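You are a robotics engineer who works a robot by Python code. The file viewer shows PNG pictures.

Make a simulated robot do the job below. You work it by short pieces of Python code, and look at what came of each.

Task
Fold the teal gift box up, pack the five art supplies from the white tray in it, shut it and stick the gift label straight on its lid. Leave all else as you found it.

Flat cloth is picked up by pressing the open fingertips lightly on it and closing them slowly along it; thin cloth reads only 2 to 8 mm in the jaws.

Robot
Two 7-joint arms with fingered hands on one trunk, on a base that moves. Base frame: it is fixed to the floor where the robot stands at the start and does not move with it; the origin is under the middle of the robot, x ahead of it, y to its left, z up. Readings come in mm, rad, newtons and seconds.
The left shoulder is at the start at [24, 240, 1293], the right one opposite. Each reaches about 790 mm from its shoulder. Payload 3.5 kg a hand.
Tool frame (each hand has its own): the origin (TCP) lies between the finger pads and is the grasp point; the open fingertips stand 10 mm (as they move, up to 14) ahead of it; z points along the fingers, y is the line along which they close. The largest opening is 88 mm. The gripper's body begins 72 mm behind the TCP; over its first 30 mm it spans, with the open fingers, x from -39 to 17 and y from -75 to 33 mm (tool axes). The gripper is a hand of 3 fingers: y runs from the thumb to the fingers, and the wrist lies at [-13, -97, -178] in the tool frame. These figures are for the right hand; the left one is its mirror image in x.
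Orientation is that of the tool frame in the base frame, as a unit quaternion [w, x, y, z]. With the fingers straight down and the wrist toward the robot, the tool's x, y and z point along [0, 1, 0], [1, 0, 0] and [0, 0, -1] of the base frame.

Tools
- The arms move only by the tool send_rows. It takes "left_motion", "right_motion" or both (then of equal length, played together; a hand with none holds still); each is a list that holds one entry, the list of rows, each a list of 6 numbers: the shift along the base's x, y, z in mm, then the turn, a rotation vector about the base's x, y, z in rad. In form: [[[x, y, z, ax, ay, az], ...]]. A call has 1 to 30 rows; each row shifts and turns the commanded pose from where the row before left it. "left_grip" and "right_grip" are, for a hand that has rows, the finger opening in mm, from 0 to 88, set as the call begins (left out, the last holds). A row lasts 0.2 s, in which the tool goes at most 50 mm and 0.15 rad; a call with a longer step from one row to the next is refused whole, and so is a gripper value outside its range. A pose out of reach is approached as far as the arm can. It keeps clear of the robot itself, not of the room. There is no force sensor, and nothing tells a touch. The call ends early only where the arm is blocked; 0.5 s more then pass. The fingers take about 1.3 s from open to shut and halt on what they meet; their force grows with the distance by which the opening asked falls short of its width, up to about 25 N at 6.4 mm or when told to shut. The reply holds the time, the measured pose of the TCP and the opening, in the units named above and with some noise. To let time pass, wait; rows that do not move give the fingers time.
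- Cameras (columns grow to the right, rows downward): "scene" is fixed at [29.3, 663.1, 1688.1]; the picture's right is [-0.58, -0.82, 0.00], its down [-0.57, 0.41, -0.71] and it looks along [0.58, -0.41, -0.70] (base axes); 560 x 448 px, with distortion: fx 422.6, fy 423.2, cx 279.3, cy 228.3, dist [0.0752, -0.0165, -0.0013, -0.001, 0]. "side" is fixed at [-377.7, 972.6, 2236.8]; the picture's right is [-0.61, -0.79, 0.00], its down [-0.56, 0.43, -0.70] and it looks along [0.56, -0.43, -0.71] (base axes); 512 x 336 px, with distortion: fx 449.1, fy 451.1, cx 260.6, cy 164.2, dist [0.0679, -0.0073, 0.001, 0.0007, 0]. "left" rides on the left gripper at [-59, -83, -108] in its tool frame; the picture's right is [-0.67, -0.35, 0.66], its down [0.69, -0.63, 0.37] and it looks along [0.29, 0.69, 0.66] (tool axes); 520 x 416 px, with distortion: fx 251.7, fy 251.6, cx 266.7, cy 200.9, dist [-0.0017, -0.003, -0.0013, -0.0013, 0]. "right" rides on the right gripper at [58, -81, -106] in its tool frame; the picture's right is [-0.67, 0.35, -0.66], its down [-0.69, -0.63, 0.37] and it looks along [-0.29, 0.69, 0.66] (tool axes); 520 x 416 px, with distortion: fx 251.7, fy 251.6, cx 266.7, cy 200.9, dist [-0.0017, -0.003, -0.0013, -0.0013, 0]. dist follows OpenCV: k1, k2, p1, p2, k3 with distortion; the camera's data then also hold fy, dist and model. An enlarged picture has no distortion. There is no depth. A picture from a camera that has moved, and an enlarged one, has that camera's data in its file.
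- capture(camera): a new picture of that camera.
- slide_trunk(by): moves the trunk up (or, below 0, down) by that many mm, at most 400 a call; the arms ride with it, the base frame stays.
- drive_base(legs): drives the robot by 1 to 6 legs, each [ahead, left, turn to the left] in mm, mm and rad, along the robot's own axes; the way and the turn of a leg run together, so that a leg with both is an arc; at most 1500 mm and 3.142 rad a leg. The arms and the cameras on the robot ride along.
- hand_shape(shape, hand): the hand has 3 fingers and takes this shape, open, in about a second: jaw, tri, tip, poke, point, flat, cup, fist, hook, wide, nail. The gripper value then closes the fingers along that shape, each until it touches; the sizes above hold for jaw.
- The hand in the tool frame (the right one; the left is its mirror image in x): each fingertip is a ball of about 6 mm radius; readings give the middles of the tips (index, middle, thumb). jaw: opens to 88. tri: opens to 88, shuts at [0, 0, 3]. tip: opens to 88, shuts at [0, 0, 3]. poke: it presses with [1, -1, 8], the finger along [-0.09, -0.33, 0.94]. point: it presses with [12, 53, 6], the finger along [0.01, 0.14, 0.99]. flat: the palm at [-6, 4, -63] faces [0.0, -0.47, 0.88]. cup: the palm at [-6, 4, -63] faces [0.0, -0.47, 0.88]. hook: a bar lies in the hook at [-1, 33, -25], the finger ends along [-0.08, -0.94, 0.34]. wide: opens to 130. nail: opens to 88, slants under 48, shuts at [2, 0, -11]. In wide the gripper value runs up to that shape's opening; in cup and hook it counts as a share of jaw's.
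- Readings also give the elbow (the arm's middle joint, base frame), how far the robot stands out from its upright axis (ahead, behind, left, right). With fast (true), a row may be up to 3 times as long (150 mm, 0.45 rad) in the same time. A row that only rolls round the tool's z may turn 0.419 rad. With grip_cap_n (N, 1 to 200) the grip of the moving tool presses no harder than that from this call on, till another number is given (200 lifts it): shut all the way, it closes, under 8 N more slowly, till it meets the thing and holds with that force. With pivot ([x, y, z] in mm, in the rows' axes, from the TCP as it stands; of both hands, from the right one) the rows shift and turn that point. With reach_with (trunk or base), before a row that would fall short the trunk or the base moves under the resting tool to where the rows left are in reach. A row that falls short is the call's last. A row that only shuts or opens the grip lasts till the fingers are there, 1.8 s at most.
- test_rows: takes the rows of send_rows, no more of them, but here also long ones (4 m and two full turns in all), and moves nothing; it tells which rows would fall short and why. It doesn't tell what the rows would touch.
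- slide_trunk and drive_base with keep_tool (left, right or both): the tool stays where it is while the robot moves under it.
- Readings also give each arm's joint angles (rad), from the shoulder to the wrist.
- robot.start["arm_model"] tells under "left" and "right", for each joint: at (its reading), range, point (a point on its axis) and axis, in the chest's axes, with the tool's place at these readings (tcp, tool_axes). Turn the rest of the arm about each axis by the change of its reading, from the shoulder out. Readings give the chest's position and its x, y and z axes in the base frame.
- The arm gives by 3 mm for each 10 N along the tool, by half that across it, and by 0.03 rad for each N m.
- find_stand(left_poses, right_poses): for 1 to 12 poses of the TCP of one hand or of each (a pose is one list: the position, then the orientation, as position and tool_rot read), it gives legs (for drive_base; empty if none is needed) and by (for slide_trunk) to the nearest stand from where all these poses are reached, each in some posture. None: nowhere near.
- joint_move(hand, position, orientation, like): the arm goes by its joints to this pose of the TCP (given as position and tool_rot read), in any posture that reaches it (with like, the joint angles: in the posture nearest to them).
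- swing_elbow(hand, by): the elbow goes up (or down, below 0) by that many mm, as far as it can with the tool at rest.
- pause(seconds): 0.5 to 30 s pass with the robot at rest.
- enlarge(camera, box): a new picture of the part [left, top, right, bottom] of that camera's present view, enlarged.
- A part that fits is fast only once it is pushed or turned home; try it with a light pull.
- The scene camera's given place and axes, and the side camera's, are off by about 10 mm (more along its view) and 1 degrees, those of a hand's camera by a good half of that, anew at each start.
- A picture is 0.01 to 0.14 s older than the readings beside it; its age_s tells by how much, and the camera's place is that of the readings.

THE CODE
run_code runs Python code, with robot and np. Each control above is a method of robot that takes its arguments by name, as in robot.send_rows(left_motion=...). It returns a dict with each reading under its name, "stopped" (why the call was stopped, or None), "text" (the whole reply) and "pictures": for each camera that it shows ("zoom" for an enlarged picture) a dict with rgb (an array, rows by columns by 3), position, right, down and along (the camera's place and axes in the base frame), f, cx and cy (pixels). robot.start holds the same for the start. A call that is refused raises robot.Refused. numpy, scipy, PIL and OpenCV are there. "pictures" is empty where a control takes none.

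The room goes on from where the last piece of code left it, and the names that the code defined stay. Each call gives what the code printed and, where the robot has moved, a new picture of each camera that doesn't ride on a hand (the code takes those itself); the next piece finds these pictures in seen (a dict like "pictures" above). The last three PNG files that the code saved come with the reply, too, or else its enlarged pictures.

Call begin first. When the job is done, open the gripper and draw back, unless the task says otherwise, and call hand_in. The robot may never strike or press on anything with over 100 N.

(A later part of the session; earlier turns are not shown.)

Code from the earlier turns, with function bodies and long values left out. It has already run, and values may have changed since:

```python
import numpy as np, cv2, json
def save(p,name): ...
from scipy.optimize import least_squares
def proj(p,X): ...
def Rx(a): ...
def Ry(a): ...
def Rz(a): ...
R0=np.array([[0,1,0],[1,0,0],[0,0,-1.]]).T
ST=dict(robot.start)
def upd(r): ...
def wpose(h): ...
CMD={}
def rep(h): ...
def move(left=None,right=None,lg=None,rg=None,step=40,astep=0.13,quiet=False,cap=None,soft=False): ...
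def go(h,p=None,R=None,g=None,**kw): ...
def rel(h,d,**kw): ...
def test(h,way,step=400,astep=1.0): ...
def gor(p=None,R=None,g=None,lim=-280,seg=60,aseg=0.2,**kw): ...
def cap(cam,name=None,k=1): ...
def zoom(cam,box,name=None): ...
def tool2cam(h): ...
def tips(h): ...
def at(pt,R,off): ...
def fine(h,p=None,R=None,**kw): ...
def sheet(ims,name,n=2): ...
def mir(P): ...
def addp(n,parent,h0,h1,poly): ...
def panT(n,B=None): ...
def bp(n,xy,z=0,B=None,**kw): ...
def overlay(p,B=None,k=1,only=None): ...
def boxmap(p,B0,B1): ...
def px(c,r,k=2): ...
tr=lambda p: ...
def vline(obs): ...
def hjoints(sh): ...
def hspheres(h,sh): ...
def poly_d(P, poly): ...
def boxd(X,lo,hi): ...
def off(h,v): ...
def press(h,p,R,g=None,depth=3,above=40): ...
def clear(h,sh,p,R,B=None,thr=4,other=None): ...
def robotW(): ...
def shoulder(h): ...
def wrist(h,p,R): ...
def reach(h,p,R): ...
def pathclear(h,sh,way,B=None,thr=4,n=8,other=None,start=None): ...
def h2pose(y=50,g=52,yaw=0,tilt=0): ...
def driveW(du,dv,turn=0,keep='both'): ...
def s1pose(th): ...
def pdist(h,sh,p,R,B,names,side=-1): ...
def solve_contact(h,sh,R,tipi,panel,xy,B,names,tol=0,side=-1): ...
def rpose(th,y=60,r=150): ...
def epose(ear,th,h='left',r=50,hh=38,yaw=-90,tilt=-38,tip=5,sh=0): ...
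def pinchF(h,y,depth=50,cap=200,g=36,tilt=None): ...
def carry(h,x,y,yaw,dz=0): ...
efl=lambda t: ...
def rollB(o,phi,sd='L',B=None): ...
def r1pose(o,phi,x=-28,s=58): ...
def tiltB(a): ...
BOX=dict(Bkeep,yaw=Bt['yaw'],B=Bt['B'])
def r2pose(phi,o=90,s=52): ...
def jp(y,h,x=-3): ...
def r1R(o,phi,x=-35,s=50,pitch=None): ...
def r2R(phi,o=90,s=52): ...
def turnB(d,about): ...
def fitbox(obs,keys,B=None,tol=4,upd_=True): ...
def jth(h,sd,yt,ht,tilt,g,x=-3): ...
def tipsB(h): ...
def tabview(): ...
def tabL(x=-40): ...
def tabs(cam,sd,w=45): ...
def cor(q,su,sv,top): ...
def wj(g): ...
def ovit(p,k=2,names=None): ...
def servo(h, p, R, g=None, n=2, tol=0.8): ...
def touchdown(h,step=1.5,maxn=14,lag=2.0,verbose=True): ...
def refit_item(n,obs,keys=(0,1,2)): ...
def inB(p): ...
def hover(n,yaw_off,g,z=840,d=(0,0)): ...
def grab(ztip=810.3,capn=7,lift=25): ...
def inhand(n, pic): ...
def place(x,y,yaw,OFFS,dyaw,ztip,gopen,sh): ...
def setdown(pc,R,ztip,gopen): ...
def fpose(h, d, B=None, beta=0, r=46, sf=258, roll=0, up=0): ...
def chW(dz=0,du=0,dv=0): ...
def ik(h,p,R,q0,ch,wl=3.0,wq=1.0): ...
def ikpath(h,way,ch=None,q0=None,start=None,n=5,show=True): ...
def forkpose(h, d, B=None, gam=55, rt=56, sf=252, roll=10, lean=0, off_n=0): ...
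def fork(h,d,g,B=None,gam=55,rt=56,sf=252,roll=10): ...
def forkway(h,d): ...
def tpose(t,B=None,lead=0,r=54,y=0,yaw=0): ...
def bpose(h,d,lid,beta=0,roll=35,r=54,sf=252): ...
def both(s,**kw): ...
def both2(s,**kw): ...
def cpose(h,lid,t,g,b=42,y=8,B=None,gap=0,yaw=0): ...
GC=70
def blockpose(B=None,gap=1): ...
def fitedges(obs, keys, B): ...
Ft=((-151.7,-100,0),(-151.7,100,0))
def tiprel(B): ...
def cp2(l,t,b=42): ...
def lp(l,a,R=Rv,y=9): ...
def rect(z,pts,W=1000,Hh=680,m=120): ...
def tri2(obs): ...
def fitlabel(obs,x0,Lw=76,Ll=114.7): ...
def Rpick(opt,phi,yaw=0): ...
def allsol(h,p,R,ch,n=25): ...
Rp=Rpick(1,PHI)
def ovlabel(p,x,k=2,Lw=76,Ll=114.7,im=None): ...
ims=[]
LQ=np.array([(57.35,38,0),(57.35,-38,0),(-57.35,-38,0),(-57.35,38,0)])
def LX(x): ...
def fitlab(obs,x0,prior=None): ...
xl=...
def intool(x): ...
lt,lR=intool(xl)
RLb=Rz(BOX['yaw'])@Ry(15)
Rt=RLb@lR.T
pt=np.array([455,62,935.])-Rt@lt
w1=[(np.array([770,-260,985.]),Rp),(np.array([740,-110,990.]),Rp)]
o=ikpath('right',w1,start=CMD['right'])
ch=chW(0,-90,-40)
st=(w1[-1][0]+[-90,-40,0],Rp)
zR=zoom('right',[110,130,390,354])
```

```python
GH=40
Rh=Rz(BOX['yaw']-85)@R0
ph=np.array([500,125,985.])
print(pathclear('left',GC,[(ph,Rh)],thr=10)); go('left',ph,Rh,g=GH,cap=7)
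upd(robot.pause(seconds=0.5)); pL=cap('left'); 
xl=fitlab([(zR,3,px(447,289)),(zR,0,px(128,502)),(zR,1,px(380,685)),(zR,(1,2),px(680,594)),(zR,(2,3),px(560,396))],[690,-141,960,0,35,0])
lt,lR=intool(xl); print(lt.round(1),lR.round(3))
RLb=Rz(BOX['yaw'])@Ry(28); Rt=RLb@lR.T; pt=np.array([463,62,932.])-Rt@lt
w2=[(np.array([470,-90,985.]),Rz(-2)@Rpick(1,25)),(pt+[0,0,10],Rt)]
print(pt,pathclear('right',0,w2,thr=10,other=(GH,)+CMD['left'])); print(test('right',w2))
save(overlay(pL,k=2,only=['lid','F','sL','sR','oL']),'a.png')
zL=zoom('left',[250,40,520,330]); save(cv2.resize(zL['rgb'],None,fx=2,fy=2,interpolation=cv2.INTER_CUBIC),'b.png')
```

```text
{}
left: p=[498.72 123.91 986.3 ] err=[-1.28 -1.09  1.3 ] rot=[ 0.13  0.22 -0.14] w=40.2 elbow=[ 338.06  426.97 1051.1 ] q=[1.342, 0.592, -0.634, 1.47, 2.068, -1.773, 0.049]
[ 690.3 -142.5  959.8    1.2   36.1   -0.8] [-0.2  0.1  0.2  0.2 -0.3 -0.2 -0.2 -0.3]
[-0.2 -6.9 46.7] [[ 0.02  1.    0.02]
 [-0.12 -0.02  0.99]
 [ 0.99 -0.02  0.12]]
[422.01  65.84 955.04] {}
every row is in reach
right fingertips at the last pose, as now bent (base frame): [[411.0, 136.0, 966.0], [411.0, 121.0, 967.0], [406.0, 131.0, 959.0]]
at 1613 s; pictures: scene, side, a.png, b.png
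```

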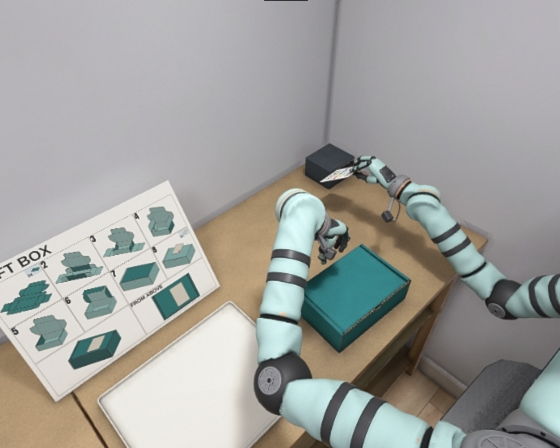

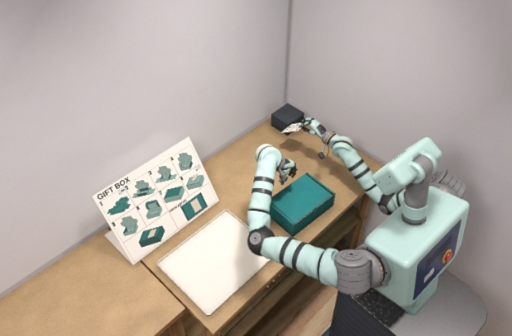

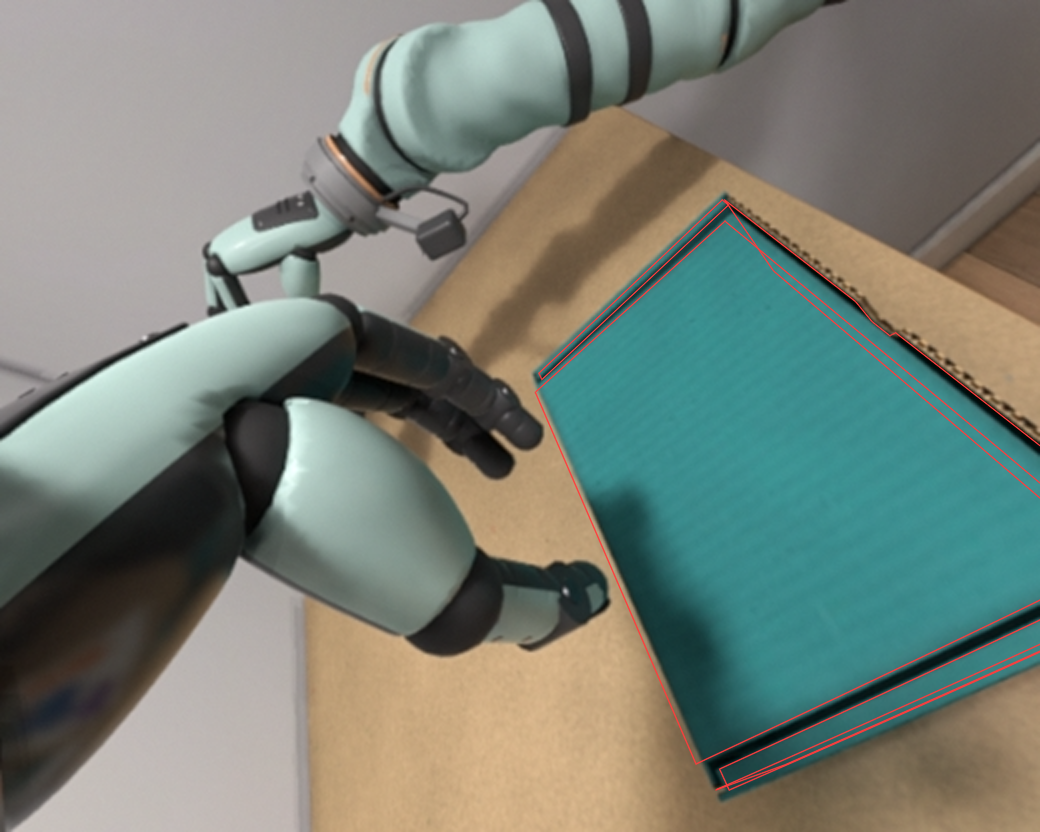

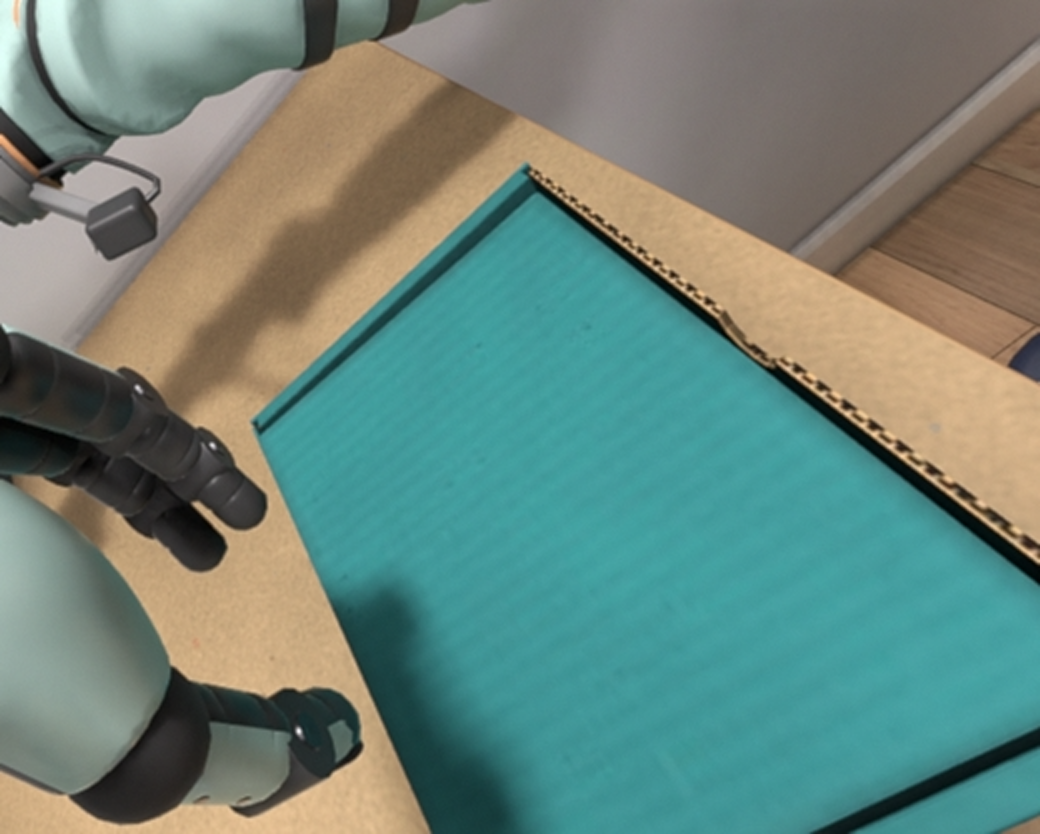

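```python
obs=[(pL,'oR',(-78,-192,-3),None,px(725,192)),(pL,'oR',(78,-192,-3),None,px(534,372)),(pL,'oL',(78,192,-3),None,px(720,801)),
     (zL,'F',(-151.7,-11,0),None,px(718,318)),(zL,'F',(-151.7,11,0),None,px(773,368)),
     (pL,'lid',(150.2,-104.7,-3),(150.2,104.7,-3),px(590,497)),(pL,'lid',(150.2,-104.7,-3),(150.2,104.7,-3),px(690,730))]
Bq=fitedges(obs,['x','y','yaw','B'],dict(BOX,B=88.5,lid=92.8)); Bq['lid']=181.3-Bq['B']; BOX.update(Bq)
for w in w2: gor(*w,step=20,seg=60,lim=-290)
upd(robot.pause(seconds=0.5)); pL=cap('left','a.png',2)
zR=zoom('right',[110,130,390,354]); save(cv2.resize(zR['rgb'],None,fx=2,fy=2,interpolation=cv2.INTER_CUBIC),'b.png')
z=zoom('scene',[310,220,430,316]); save(cv2.resize(z['rgb'],None,fx=2,fy=2,interpolation=cv2.INTER_CUBIC),'c.png')
```

```text
{'x': 456.2, 'y': 82.2, 'yaw': -4.4, 'B': 91.4} [ 0.7 -1.3 -1.2  0.6 -0.9  0.8 -0.7  0.9  0.7 -1.5 -0.6  0.5]
right: p=[469.89 -92.65 984.3 ] err=[-0.11 -2.65 -0.7 ] rot=[ 0.33  0.06 -0.26] w=0.0 elbow=[  34.45 -169.88  817.8 ] q=[0.171, 0.208, -0.169, 2.321, -0.288, -0.675, 0.728]
right: p=[421.25  65.   966.6 ] err=[-0.76 -0.84  1.56] rot=[ 0.06  0.27 -0.14] w=0.0 elbow=[  60.14 -128.49  811.  ] q=[0.271, 0.126, -0.805, 2.178, -1.047, -1.129, 1.389]
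at 1620 s; pictures: scene, side, a.png, b.png, c.png
```

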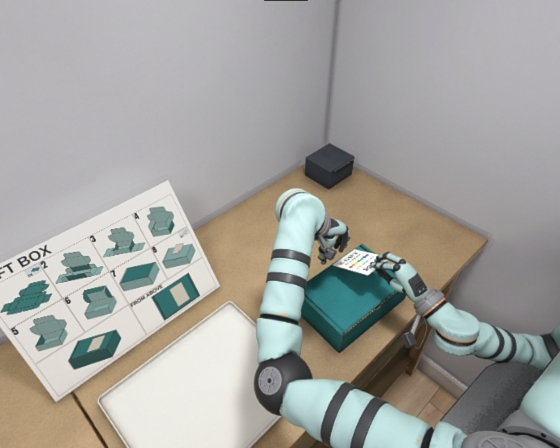

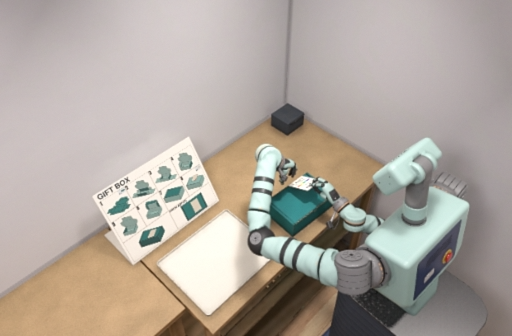

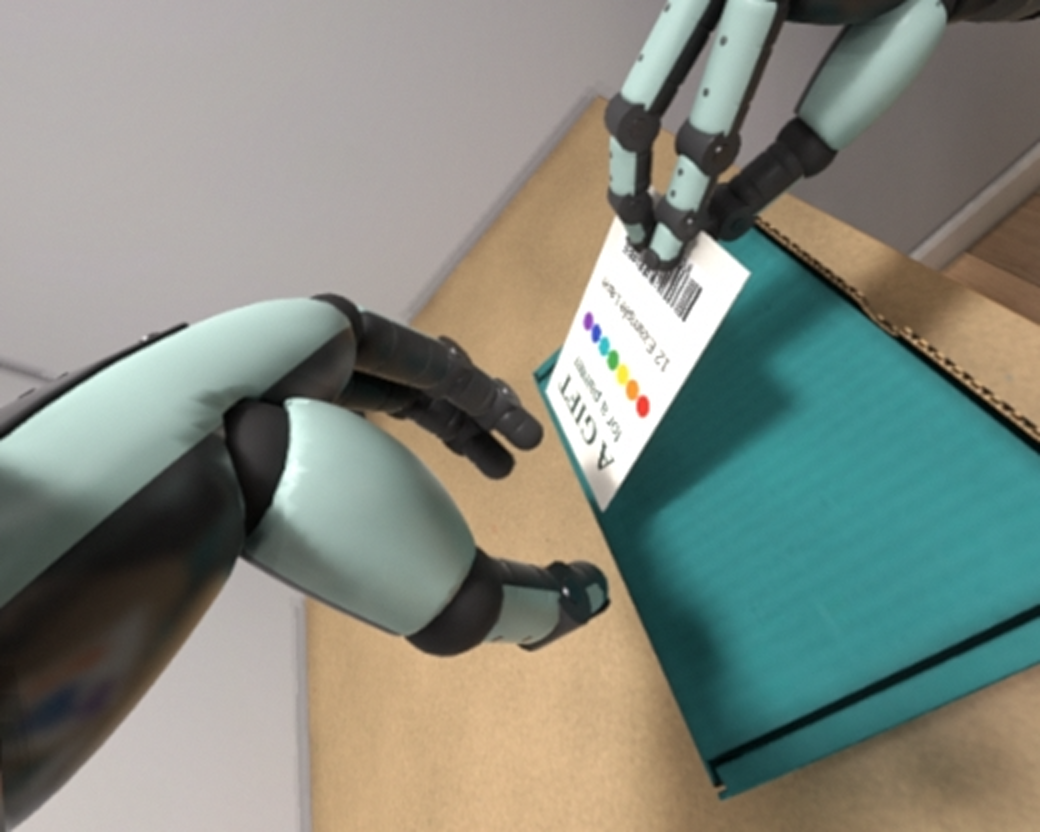

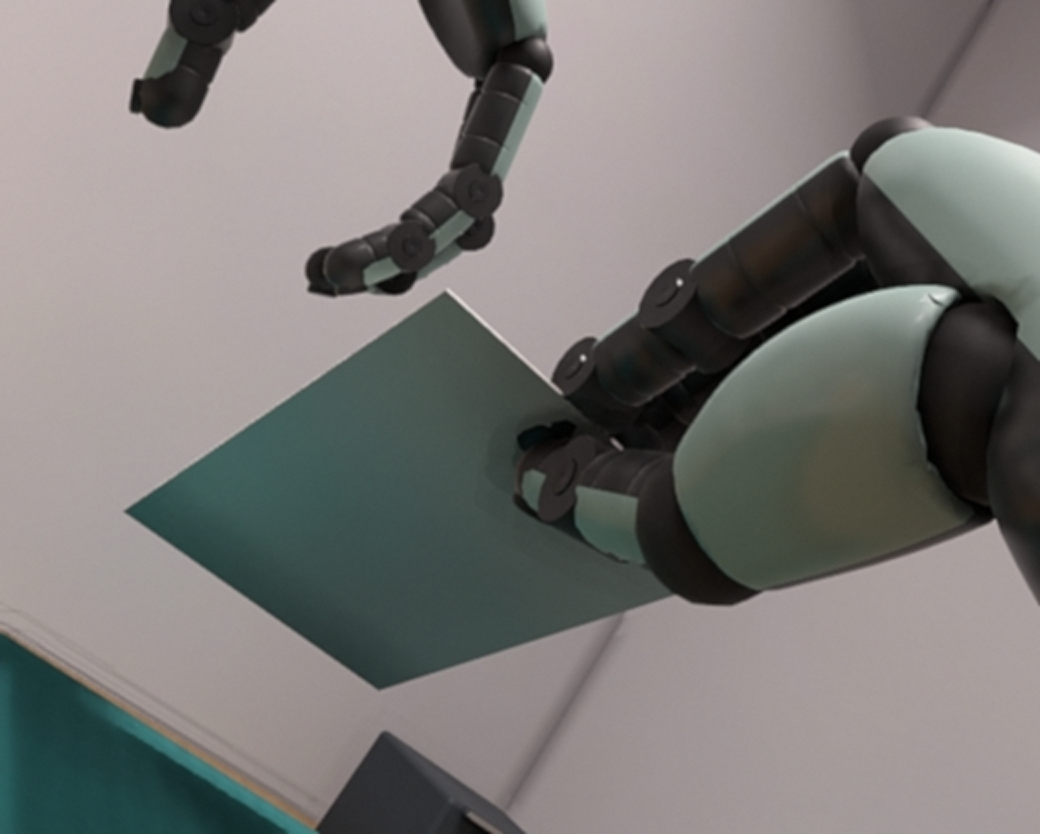

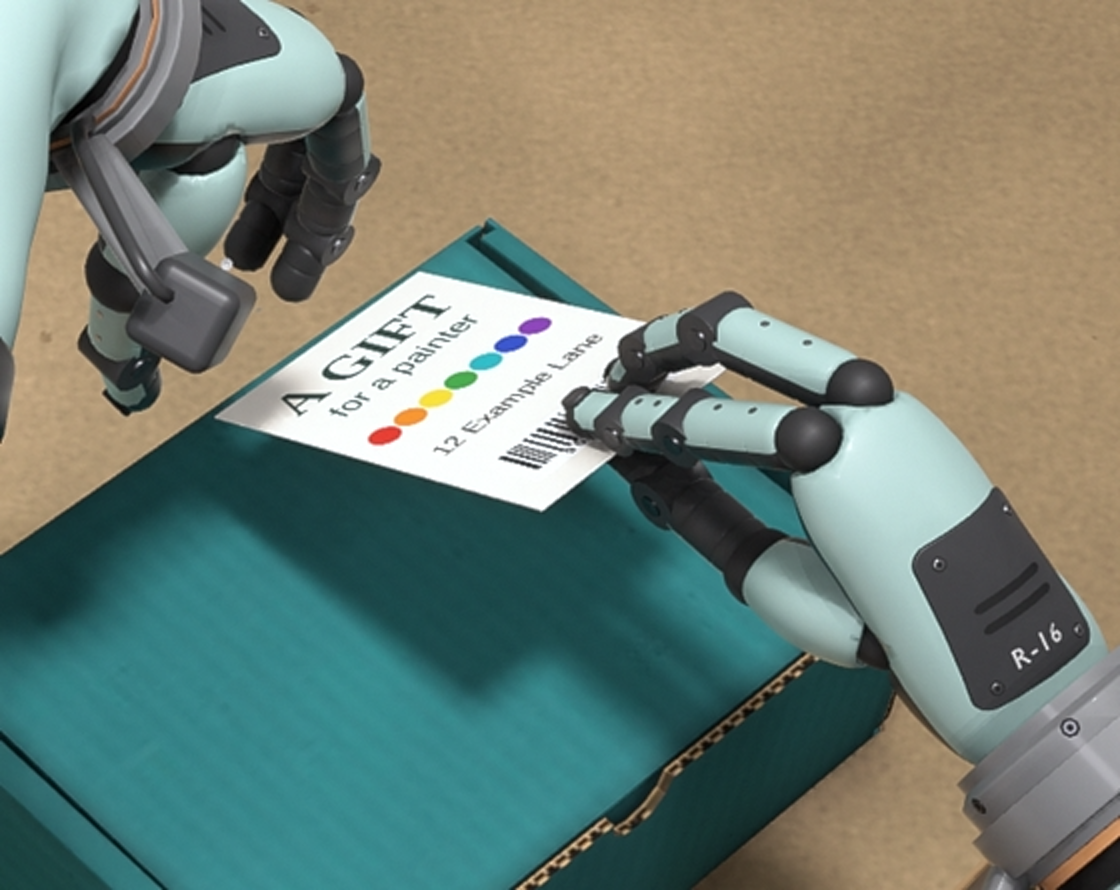

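```python
oL_=[(pL,0,px(603,512)),(pL,1,px(547,392)),(pL,3,px(750,272)),(pL,(1,2),px(612,222)),(pL,(2,3),px(705,231))]
oR_=[(zR,3,px(446,292)),(zR,0,px(124,511)),(zR,1,px(380,689)),(zR,(1,2),px(668,598)),(zR,(2,3),px(558,396))]
oS_=[(z,0,px(214,416)),(z,1,px(420,271)),(z,3,px(542,511)),(z,2,px(727,370))]
x0=[463,62,942,-4,28,0]
def labB(x,B=None):
    T=panT('base',B); return ((LX(x)-T[:3,3])@T[:3,:3]).round(1)
for nm_,o in(('L',oL_),('R',oR_),('S',oS_),('all',oL_+oR_+oS_)):
    x=fitlab(o,x0); print(nm_,labB(x).tolist())
obsS=[(z,'oR',(78,-192,-3),None,px(490,218)),(z,'F',(-151.7,11,0),None,px(609,817)),(z,'F',(-151.7,-11,0),None,px(666,768)),(z,'F')+Ft+(px(520,884),),(z,'F')+Ft+(px(805,655),),
      (z,'lid',(150.2,-104.7,-3),(150.2,104.7,-3),px(2,553))]
Bs=fitedges(obsS,['x','y','yaw'],BOX)
```

```text
[460.7  62.3 942.6  -4.2  29.8  -0.6] [ 0.1  0.2 -0.1 -0.3  0.  -0.2 -0.2 -0.2]
L [[55.5, 18.7, 110.7], [56.2, -57.3, 111.5], [-43.3, -57.7, 168.4], [-44.1, 18.3, 167.7]]
[462.   60.1 940.1  -4.1  28.9  -0.8] [-0.3  0.3  0.1  0.  -0.2 -0.  -0.1 -0.4]
R [[57.2, 16.7, 109.0], [58.1, -59.3, 109.9], [-42.3, -59.9, 165.3], [-43.2, 16.1, 164.4]]
[486.1  21.4 887.5  -3.4  26.3   0.4] [ 3.7 -2.7 -3.9  2.7 -2.9  2.3  3.2 -2.3]
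S [[85.3, -19.4, 59.3], [86.4, -95.4, 58.8], [-16.3, -97.2, 109.7], [-17.5, -21.2, 110.2]]
[462.   60.8 939.9  -4.2  28.6  -0.1] [-1.5  0.4 -0.4  0.5 -0.6  3.  -2.2 -2.4 -2.4 -1.4 -0.3 -1.5 -1.4  0.4 -0.5  0.4 -1.3  0.4 -1.2  1.4 -1.4  2.8 13.6 -7.1]
all [[57.6, 17.2, 109.3], [57.8, -58.8, 109.4], [-42.8, -59.1, 164.4], [-43.1, 16.9, 164.3]]
{'x': 456.4, 'y': 81.4, 'yaw': -4.1} [ 1.5 -1.5 -2.2 -0.6 -0.9 -0.4  0.1 -0.7  4. ]
at 1620 s; pictures: none, as the robot has not moved
```

```python
oS_=oS_[:3]; xl=fitlab(oL_+oR_+oS_,x0); lt,lR=intool(xl); print(lt.round(1),lR.round(3))
BOX.update(x=456.3,y=81.9,yaw=-4.3,B=90,lid=91.3)
Tb=panT('base'); FE=np.array([57.2,-20.1,74.7])   # far edge middle, box coords
pinL=lR.T@(np.array([0,-1,3.])-lt); print('pinch in label',pinL.round(1))
def rpose(tilt,phi,dz=0):
    RL=Tb[:3,:3]@Ry(tilt); c=Tb[:3,:3]@(FE+[0,0,dz])+Tb[:3,3]-RL@np.array([57.35,0,0]); pinW=c+RL@pinL
    nat=Tb[:3,:3]@Ry(phi+np.degrees(np.arcsin(-lR[1,0])))@lR.T
    return pinW-nat@np.array([0,-1,3.]),nat,np.r_[c,BOX['yaw'],tilt,0]
for phi in(15,18,21):
    for tilt in(13,15,17):
        p,R,x=rpose(tilt,phi); print(phi,tilt,p.round(0),min(clear('right',0,p,R,thr=25).items(),key=lambda t:t[1]),min(clear('right',14,p+[0,0,2],R,thr=25).items(),key=lambda t:t[1]))
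def hpose(tilt,s=9,press=0,g=GH):
    _,_,x=rpose(tilt,18); RL=Rz(x[3])@Ry(x[4]); J=hjoints(g); ix=off('left',J[5]); th=off('left',J[2])
    a=np.degrees(np.arctan2((ix-th)[0],(ix-th)[1]))
    R=Rz(BOX['yaw']-90)@R0
    for cand in(a,-a):
        Rc_=Rz(cand)@R
        if abs((Rc_@(ix-th))@Tb[:3,0])<0.5: R=Rc_; break
    c=x[:3]+RL@np.array([57.35-s,0,7.5-press]); return c-R@((ix+th)/2),R
p,R=hpose(15); print(p,reach('left',p,R),clear('left',GH,p,R,thr=10,other=(0,)+rpose(15,18)[:2]),[(R@off('left',hjoints(GH)[i])+p).round(1) for i in(5,8,2)]); print(test('left',[(p,R)]))
```

```text
[461.7  60.1 940.2  -4.   28.9  -0.7] [-1.  -0.5 -0.9 -0.1 -1.   1.5 -0.8 -2.   0.6 -0.1  0.4 -0.1  0.   0.1 -0.3 -1.1  0.3  0.9 -0.4  0.4  0.7  2.1]
[-0.9 -9.9 47.5] [[ 0.02  1.    0.04]
 [-0.13 -0.04  0.99]
 [ 0.99 -0.02  0.13]]
pinch in label [-45.2   1.6   3. ]
15 13 [410.  67. 905.] ('th1-F', 8.4) ('th1-F', 6.9)
15 15 [411.  67. 909.] ('thMeta-F', 11.3) ('th1-F', 10.1)
15 17 [412.  67. 912.] ('thMeta-F', 13.5) ('th1-F', 13.4)
18 13 [410.  67. 906.] ('th1-F', 10.4) ('th1-F', 8.9)
18 15 [411.  67. 909.] ('th1-F', 13.8) ('th1-F', 12.2)
18 17 [412.  67. 912.] ('thMeta-F', 16.1) ('th1-F', 15.5)
21 13 [411.  67. 906.] ('th1-F', 12.4) ('th1-F', 10.8)
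21 15 [411.  67. 909.] ('th1-F', 15.8) ('th1-F', 14.2)
21 17 [413.  67. 913.] ('thMeta-F', 18.7) ('th1-F', 17.6)
[507.61  57.63 890.27] 510 {'mdTip-B': 9.3, 'thTip-lid': 3.9, 'ixTip-lid': 3.9, 'mdTip-lid': 3.6} [array([503.2,  32.5, 887.3]), array([517.2,  31.8, 887.3]), array([507. ,  83.6, 887.3])]
every row is in reach
left fingertips at the last pose, as now bent (base frame): [[492.0, 109.0, 888.0], [507.0, 112.0, 887.0], [488.0, 162.0, 889.0]]
at 1620 s; pictures: scene, side
```

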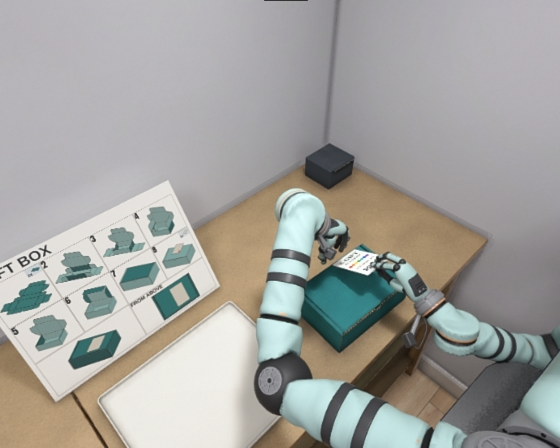

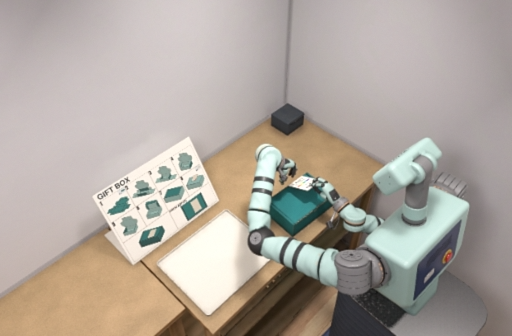

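```python
PH=13; nat=PH+np.degrees(np.arcsin(-lR[1,0])); print(nat)
p,R,x=rpose(nat,PH,dz=6)
print(pathclear('right',0,[(p,R)],thr=10,other=(GH,)+CMD['left']))
gor(p+[0,0,6],R,step=10); servo('right',p,R)
pL=cap('left'); zL=zoom('left',[260,130,460,290]); save(ovlabel(zL,x),'a.png')
zR=zoom('right',[110,130,390,354]); save(ovlabel(zR,x),'b.png')
z=zoom('scene',[320,240,420,320]); save(ovlabel(z,x),'c.png')
```

```text
20.67701043236557
{}
right: p=[414.22  67.23 931.2 ] err=[-0.38  0.74  0.85] rot=[ 0.07  0.23 -0.11] w=0.0 elbow=[  48.6  -147.01  811.9 ] q=[0.237, 0.183, -0.862, 2.014, -1.384, -1.148, 1.782]
servo right [412.4  67.2 926.1] [-2.2  0.7  1.7]
at 1625 s; pictures: scene, side, a.png, b.png, c.png
```

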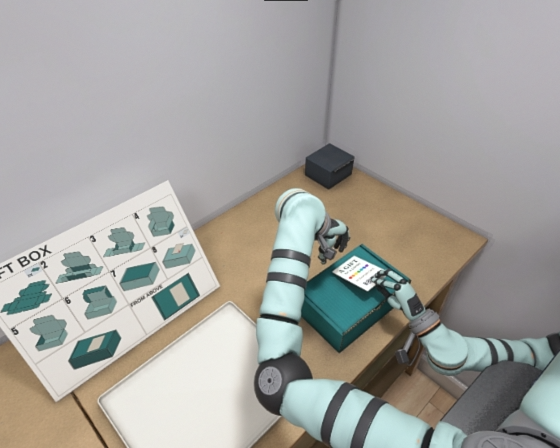

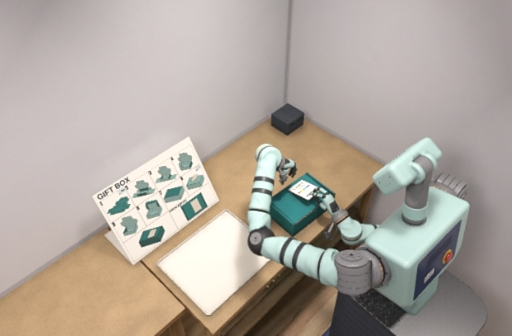

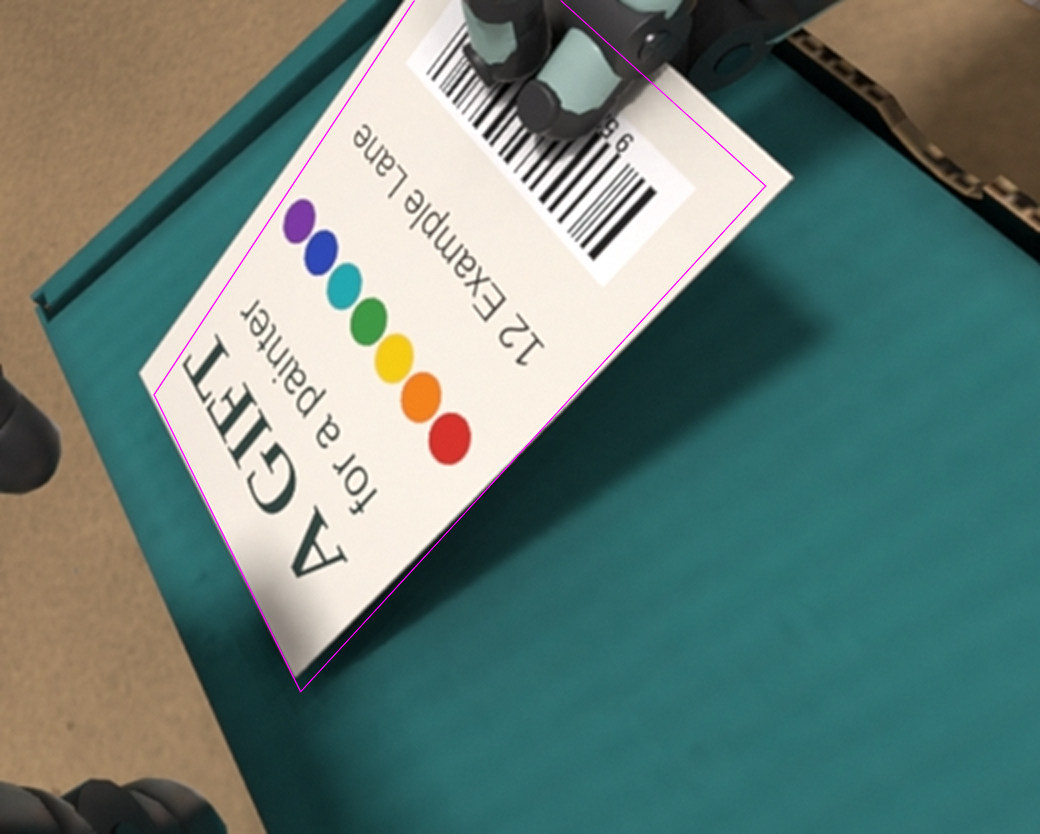

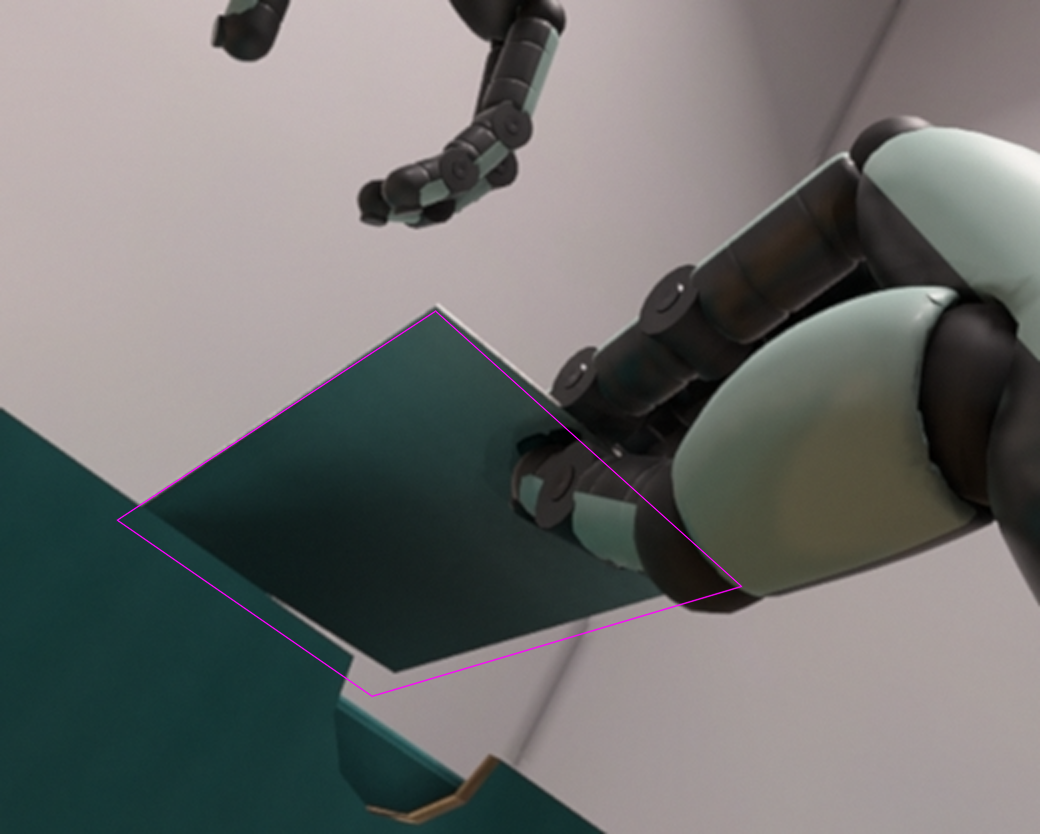

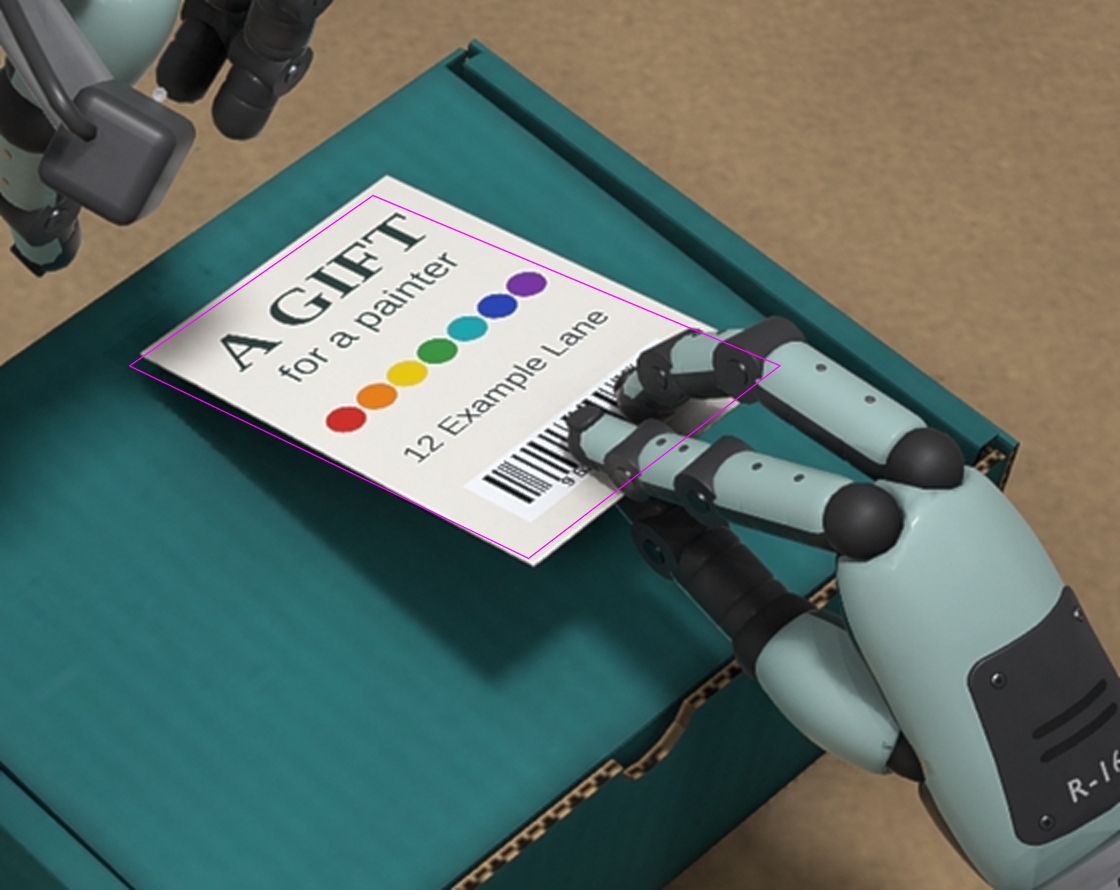

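```python
oL_=[(zL,0,px(295,678)),(zL,1,px(139,372)),(zL,3,px(793,177)),(zL,(1,2),px(403,0))]
oR_=[(zR,3,px(435,307)),(zR,1,px(396,672)),(zR,(0,3),px(140,505)),(zR,(1,2),px(660,597)),(zR,(0,1),px(275,596))]
oS_=[(z,0,px(140,353)),(z,1,px(387,176)),(z,3,px(535,566)),(z,(1,2),px(700,323))]
for nm_,o in(('L',oL_),('R',oR_),('S',oS_),('all',oL_+oR_+oS_)):
    xl=fitlab(o,x); print(nm_,labB(xl).tolist())
```

```text
[455.8  62.4 908.1  -5.8  19.1  -3.1] [-0.1 -0.2  0.2  0.3  0.1  0.1  0.2]
L [[55.4, 17.0, 84.4], [54.8, -58.9, 88.2], [-53.6, -56.0, 125.8], [-52.9, 19.9, 121.9]]
[455.7  61.8 907.2  -5.7  18.2  -2.9] [-0.  -0.1 -0.1 -0.2 -0.2 -0.1 -0.1]
R [[55.7, 16.6, 84.5], [55.1, -59.3, 88.1], [-53.9, -56.7, 123.9], [-53.3, 19.2, 120.2]]
[456.5  60.7 906.7  -5.5  18.8  -2.3] [-0.  0.  0. -0.  0. -0. -0.]
S [[56.4, 15.7, 83.9], [55.8, -60.3, 86.7], [-52.8, -57.9, 123.6], [-52.1, 18.0, 120.8]]
[455.9  61.6 907.3  -5.6  18.5  -2.9] [-1.3 -0.9 -0.7  0.4 -1.  -0.1 -0.4  1.  -0.8 -0.4  0.2 -0.5  0.5 -0.5 -0.2  1.2 -0.2 -0.2  0.   2.4 -0.6]
all [[55.8, 16.5, 84.3], [55.3, -59.4, 87.9], [-53.4, -57.0, 124.4], [-52.9, 18.9, 120.8]]
at 1625 s; pictures: none, as the robot has not moved
```

```python
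lt,lR=intool(xl); pinL=lR.T@(np.array([0,-1,3.])-lt); nat=PH+np.degrees(np.arcsin(-lR[1,0])); print(pinL.round(1),nat)
p,R,x=rpose(nat,PH,dz=3.5)
e=wpose('right')[0]-CMD['right'][0]; print(e)
go('right',p-e*0.5,R,step=4,astep=0.03); upd(robot.pause(seconds=0.5)); print((wpose('right')[0]-p).round(1))
zL=zoom('left',[260,130,460,290]); save(ovlabel(zL,x),'a.png')
z=zoom('scene',[320,240,420,320]); save(ovlabel(z,x),'c.png')
```

```text
[-44.5   1.2   3.2] 18.275029101932823
[-0.17 -0.58  2.14]
right: p=[413.43  65.43 918.9 ] err=[-0.43 -0.92  2.18] rot=[-0.16 -0.1  -0.28] w=0.0 elbow=[  41.73 -145.62  809.6 ] q=[0.222, 0.185, -0.862, 1.976, -1.426, -1.168, 1.897]
[-0.7 -0.6  0.7]
at 1626 s; pictures: scene, side, a.png, c.png
```

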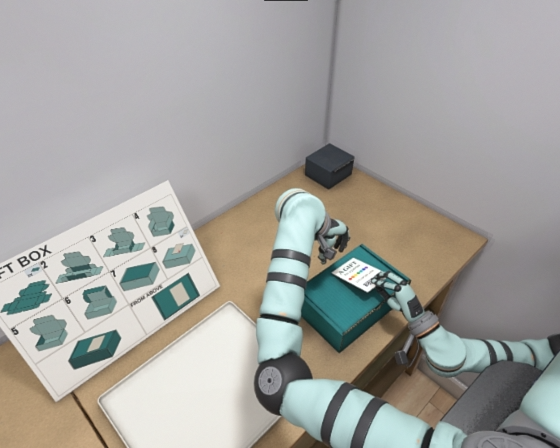

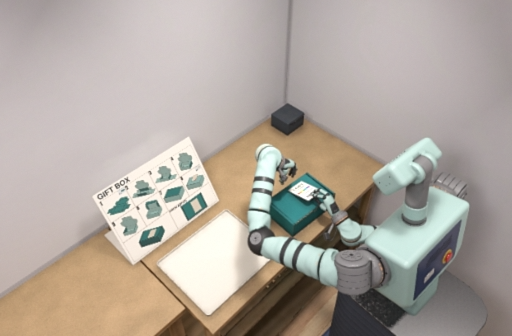

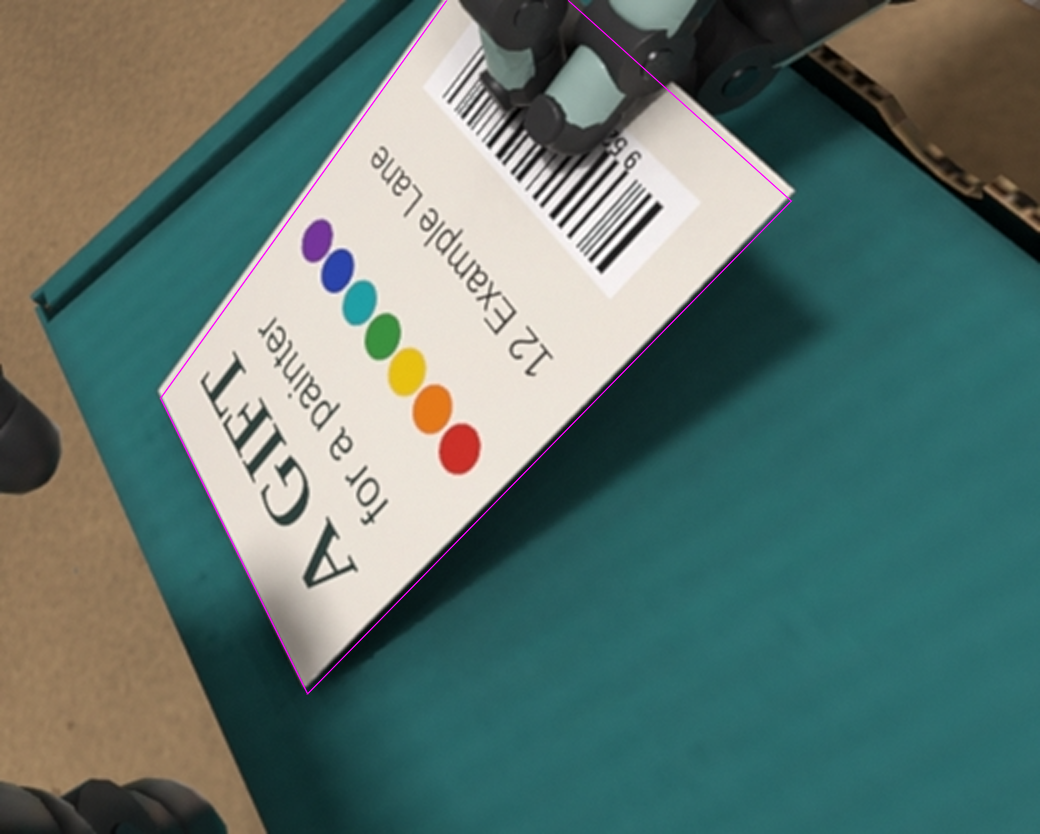

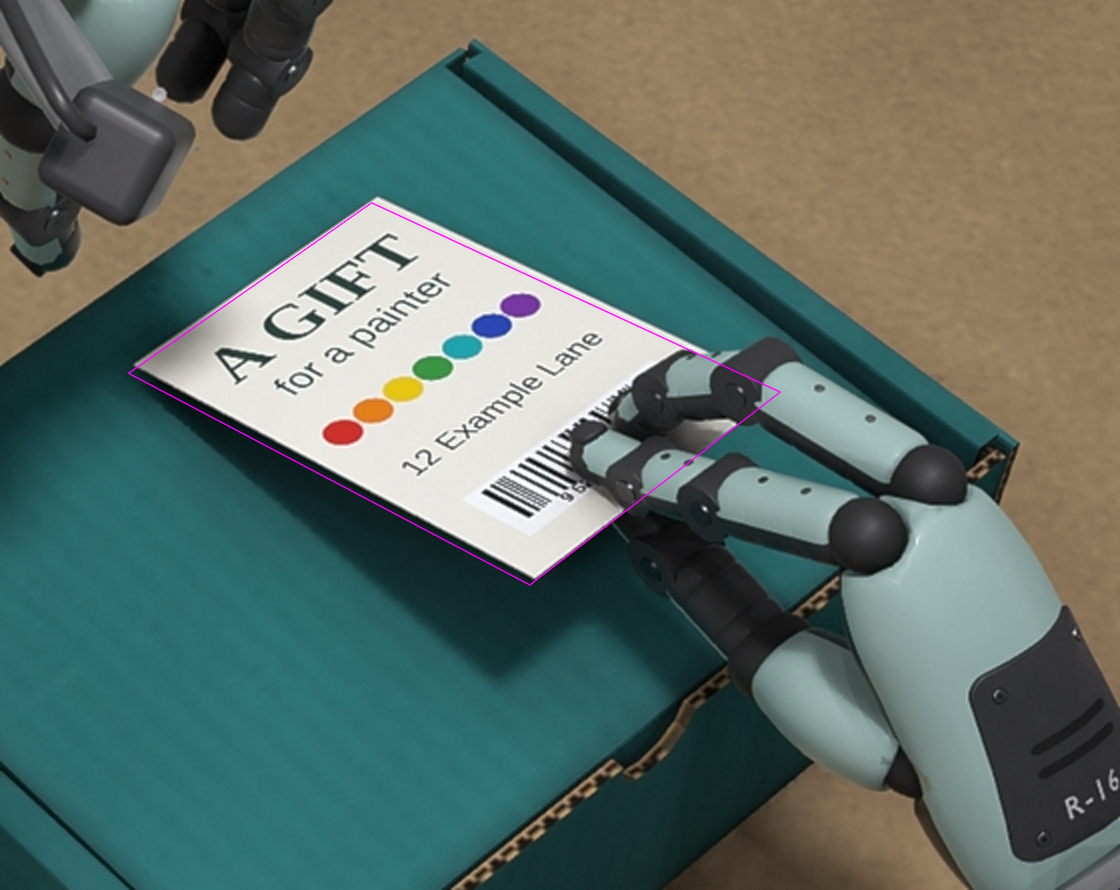

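```python
dC=CMD['right'][0]-p+np.array([0.3,0.7,-0.7])
way_=[rpose(nat,PH,0),rpose(15.5,PH,0),rpose(13,PH,0)]
move(right=[(a+dC,b) for a,b,_ in way_],step=3); upd(robot.pause(seconds=0.5)); x=way_[-1][2]
zL=zoom('left',[260,130,460,290]); save(ovlabel(zL,x),'a.png')
z=zoom('scene',[320,240,420,320]); save(ovlabel(z,x),'c.png')
zR=zoom('right',[110,130,390,354]); save(ovlabel(zR,x),'b.png'); print(tipsB('right'))
```

```text
right: p=[410.89  65.43 902.7 ] err=[-0.46 -1.83 -0.87] rot=[-0.16 -0.1  -0.28] w=0.0 elbow=[  35.97 -142.99  809.2 ] q=[0.209, 0.188, -0.874, 1.936, -1.461, -1.187, 1.962]
[[-41.3 -15.6 100.8]
 [-40.1 -29.1 101.3]
 [-44.2 -18.4  93.4]]
at 1628 s; pictures: scene, side, a.png, c.png, b.png
```

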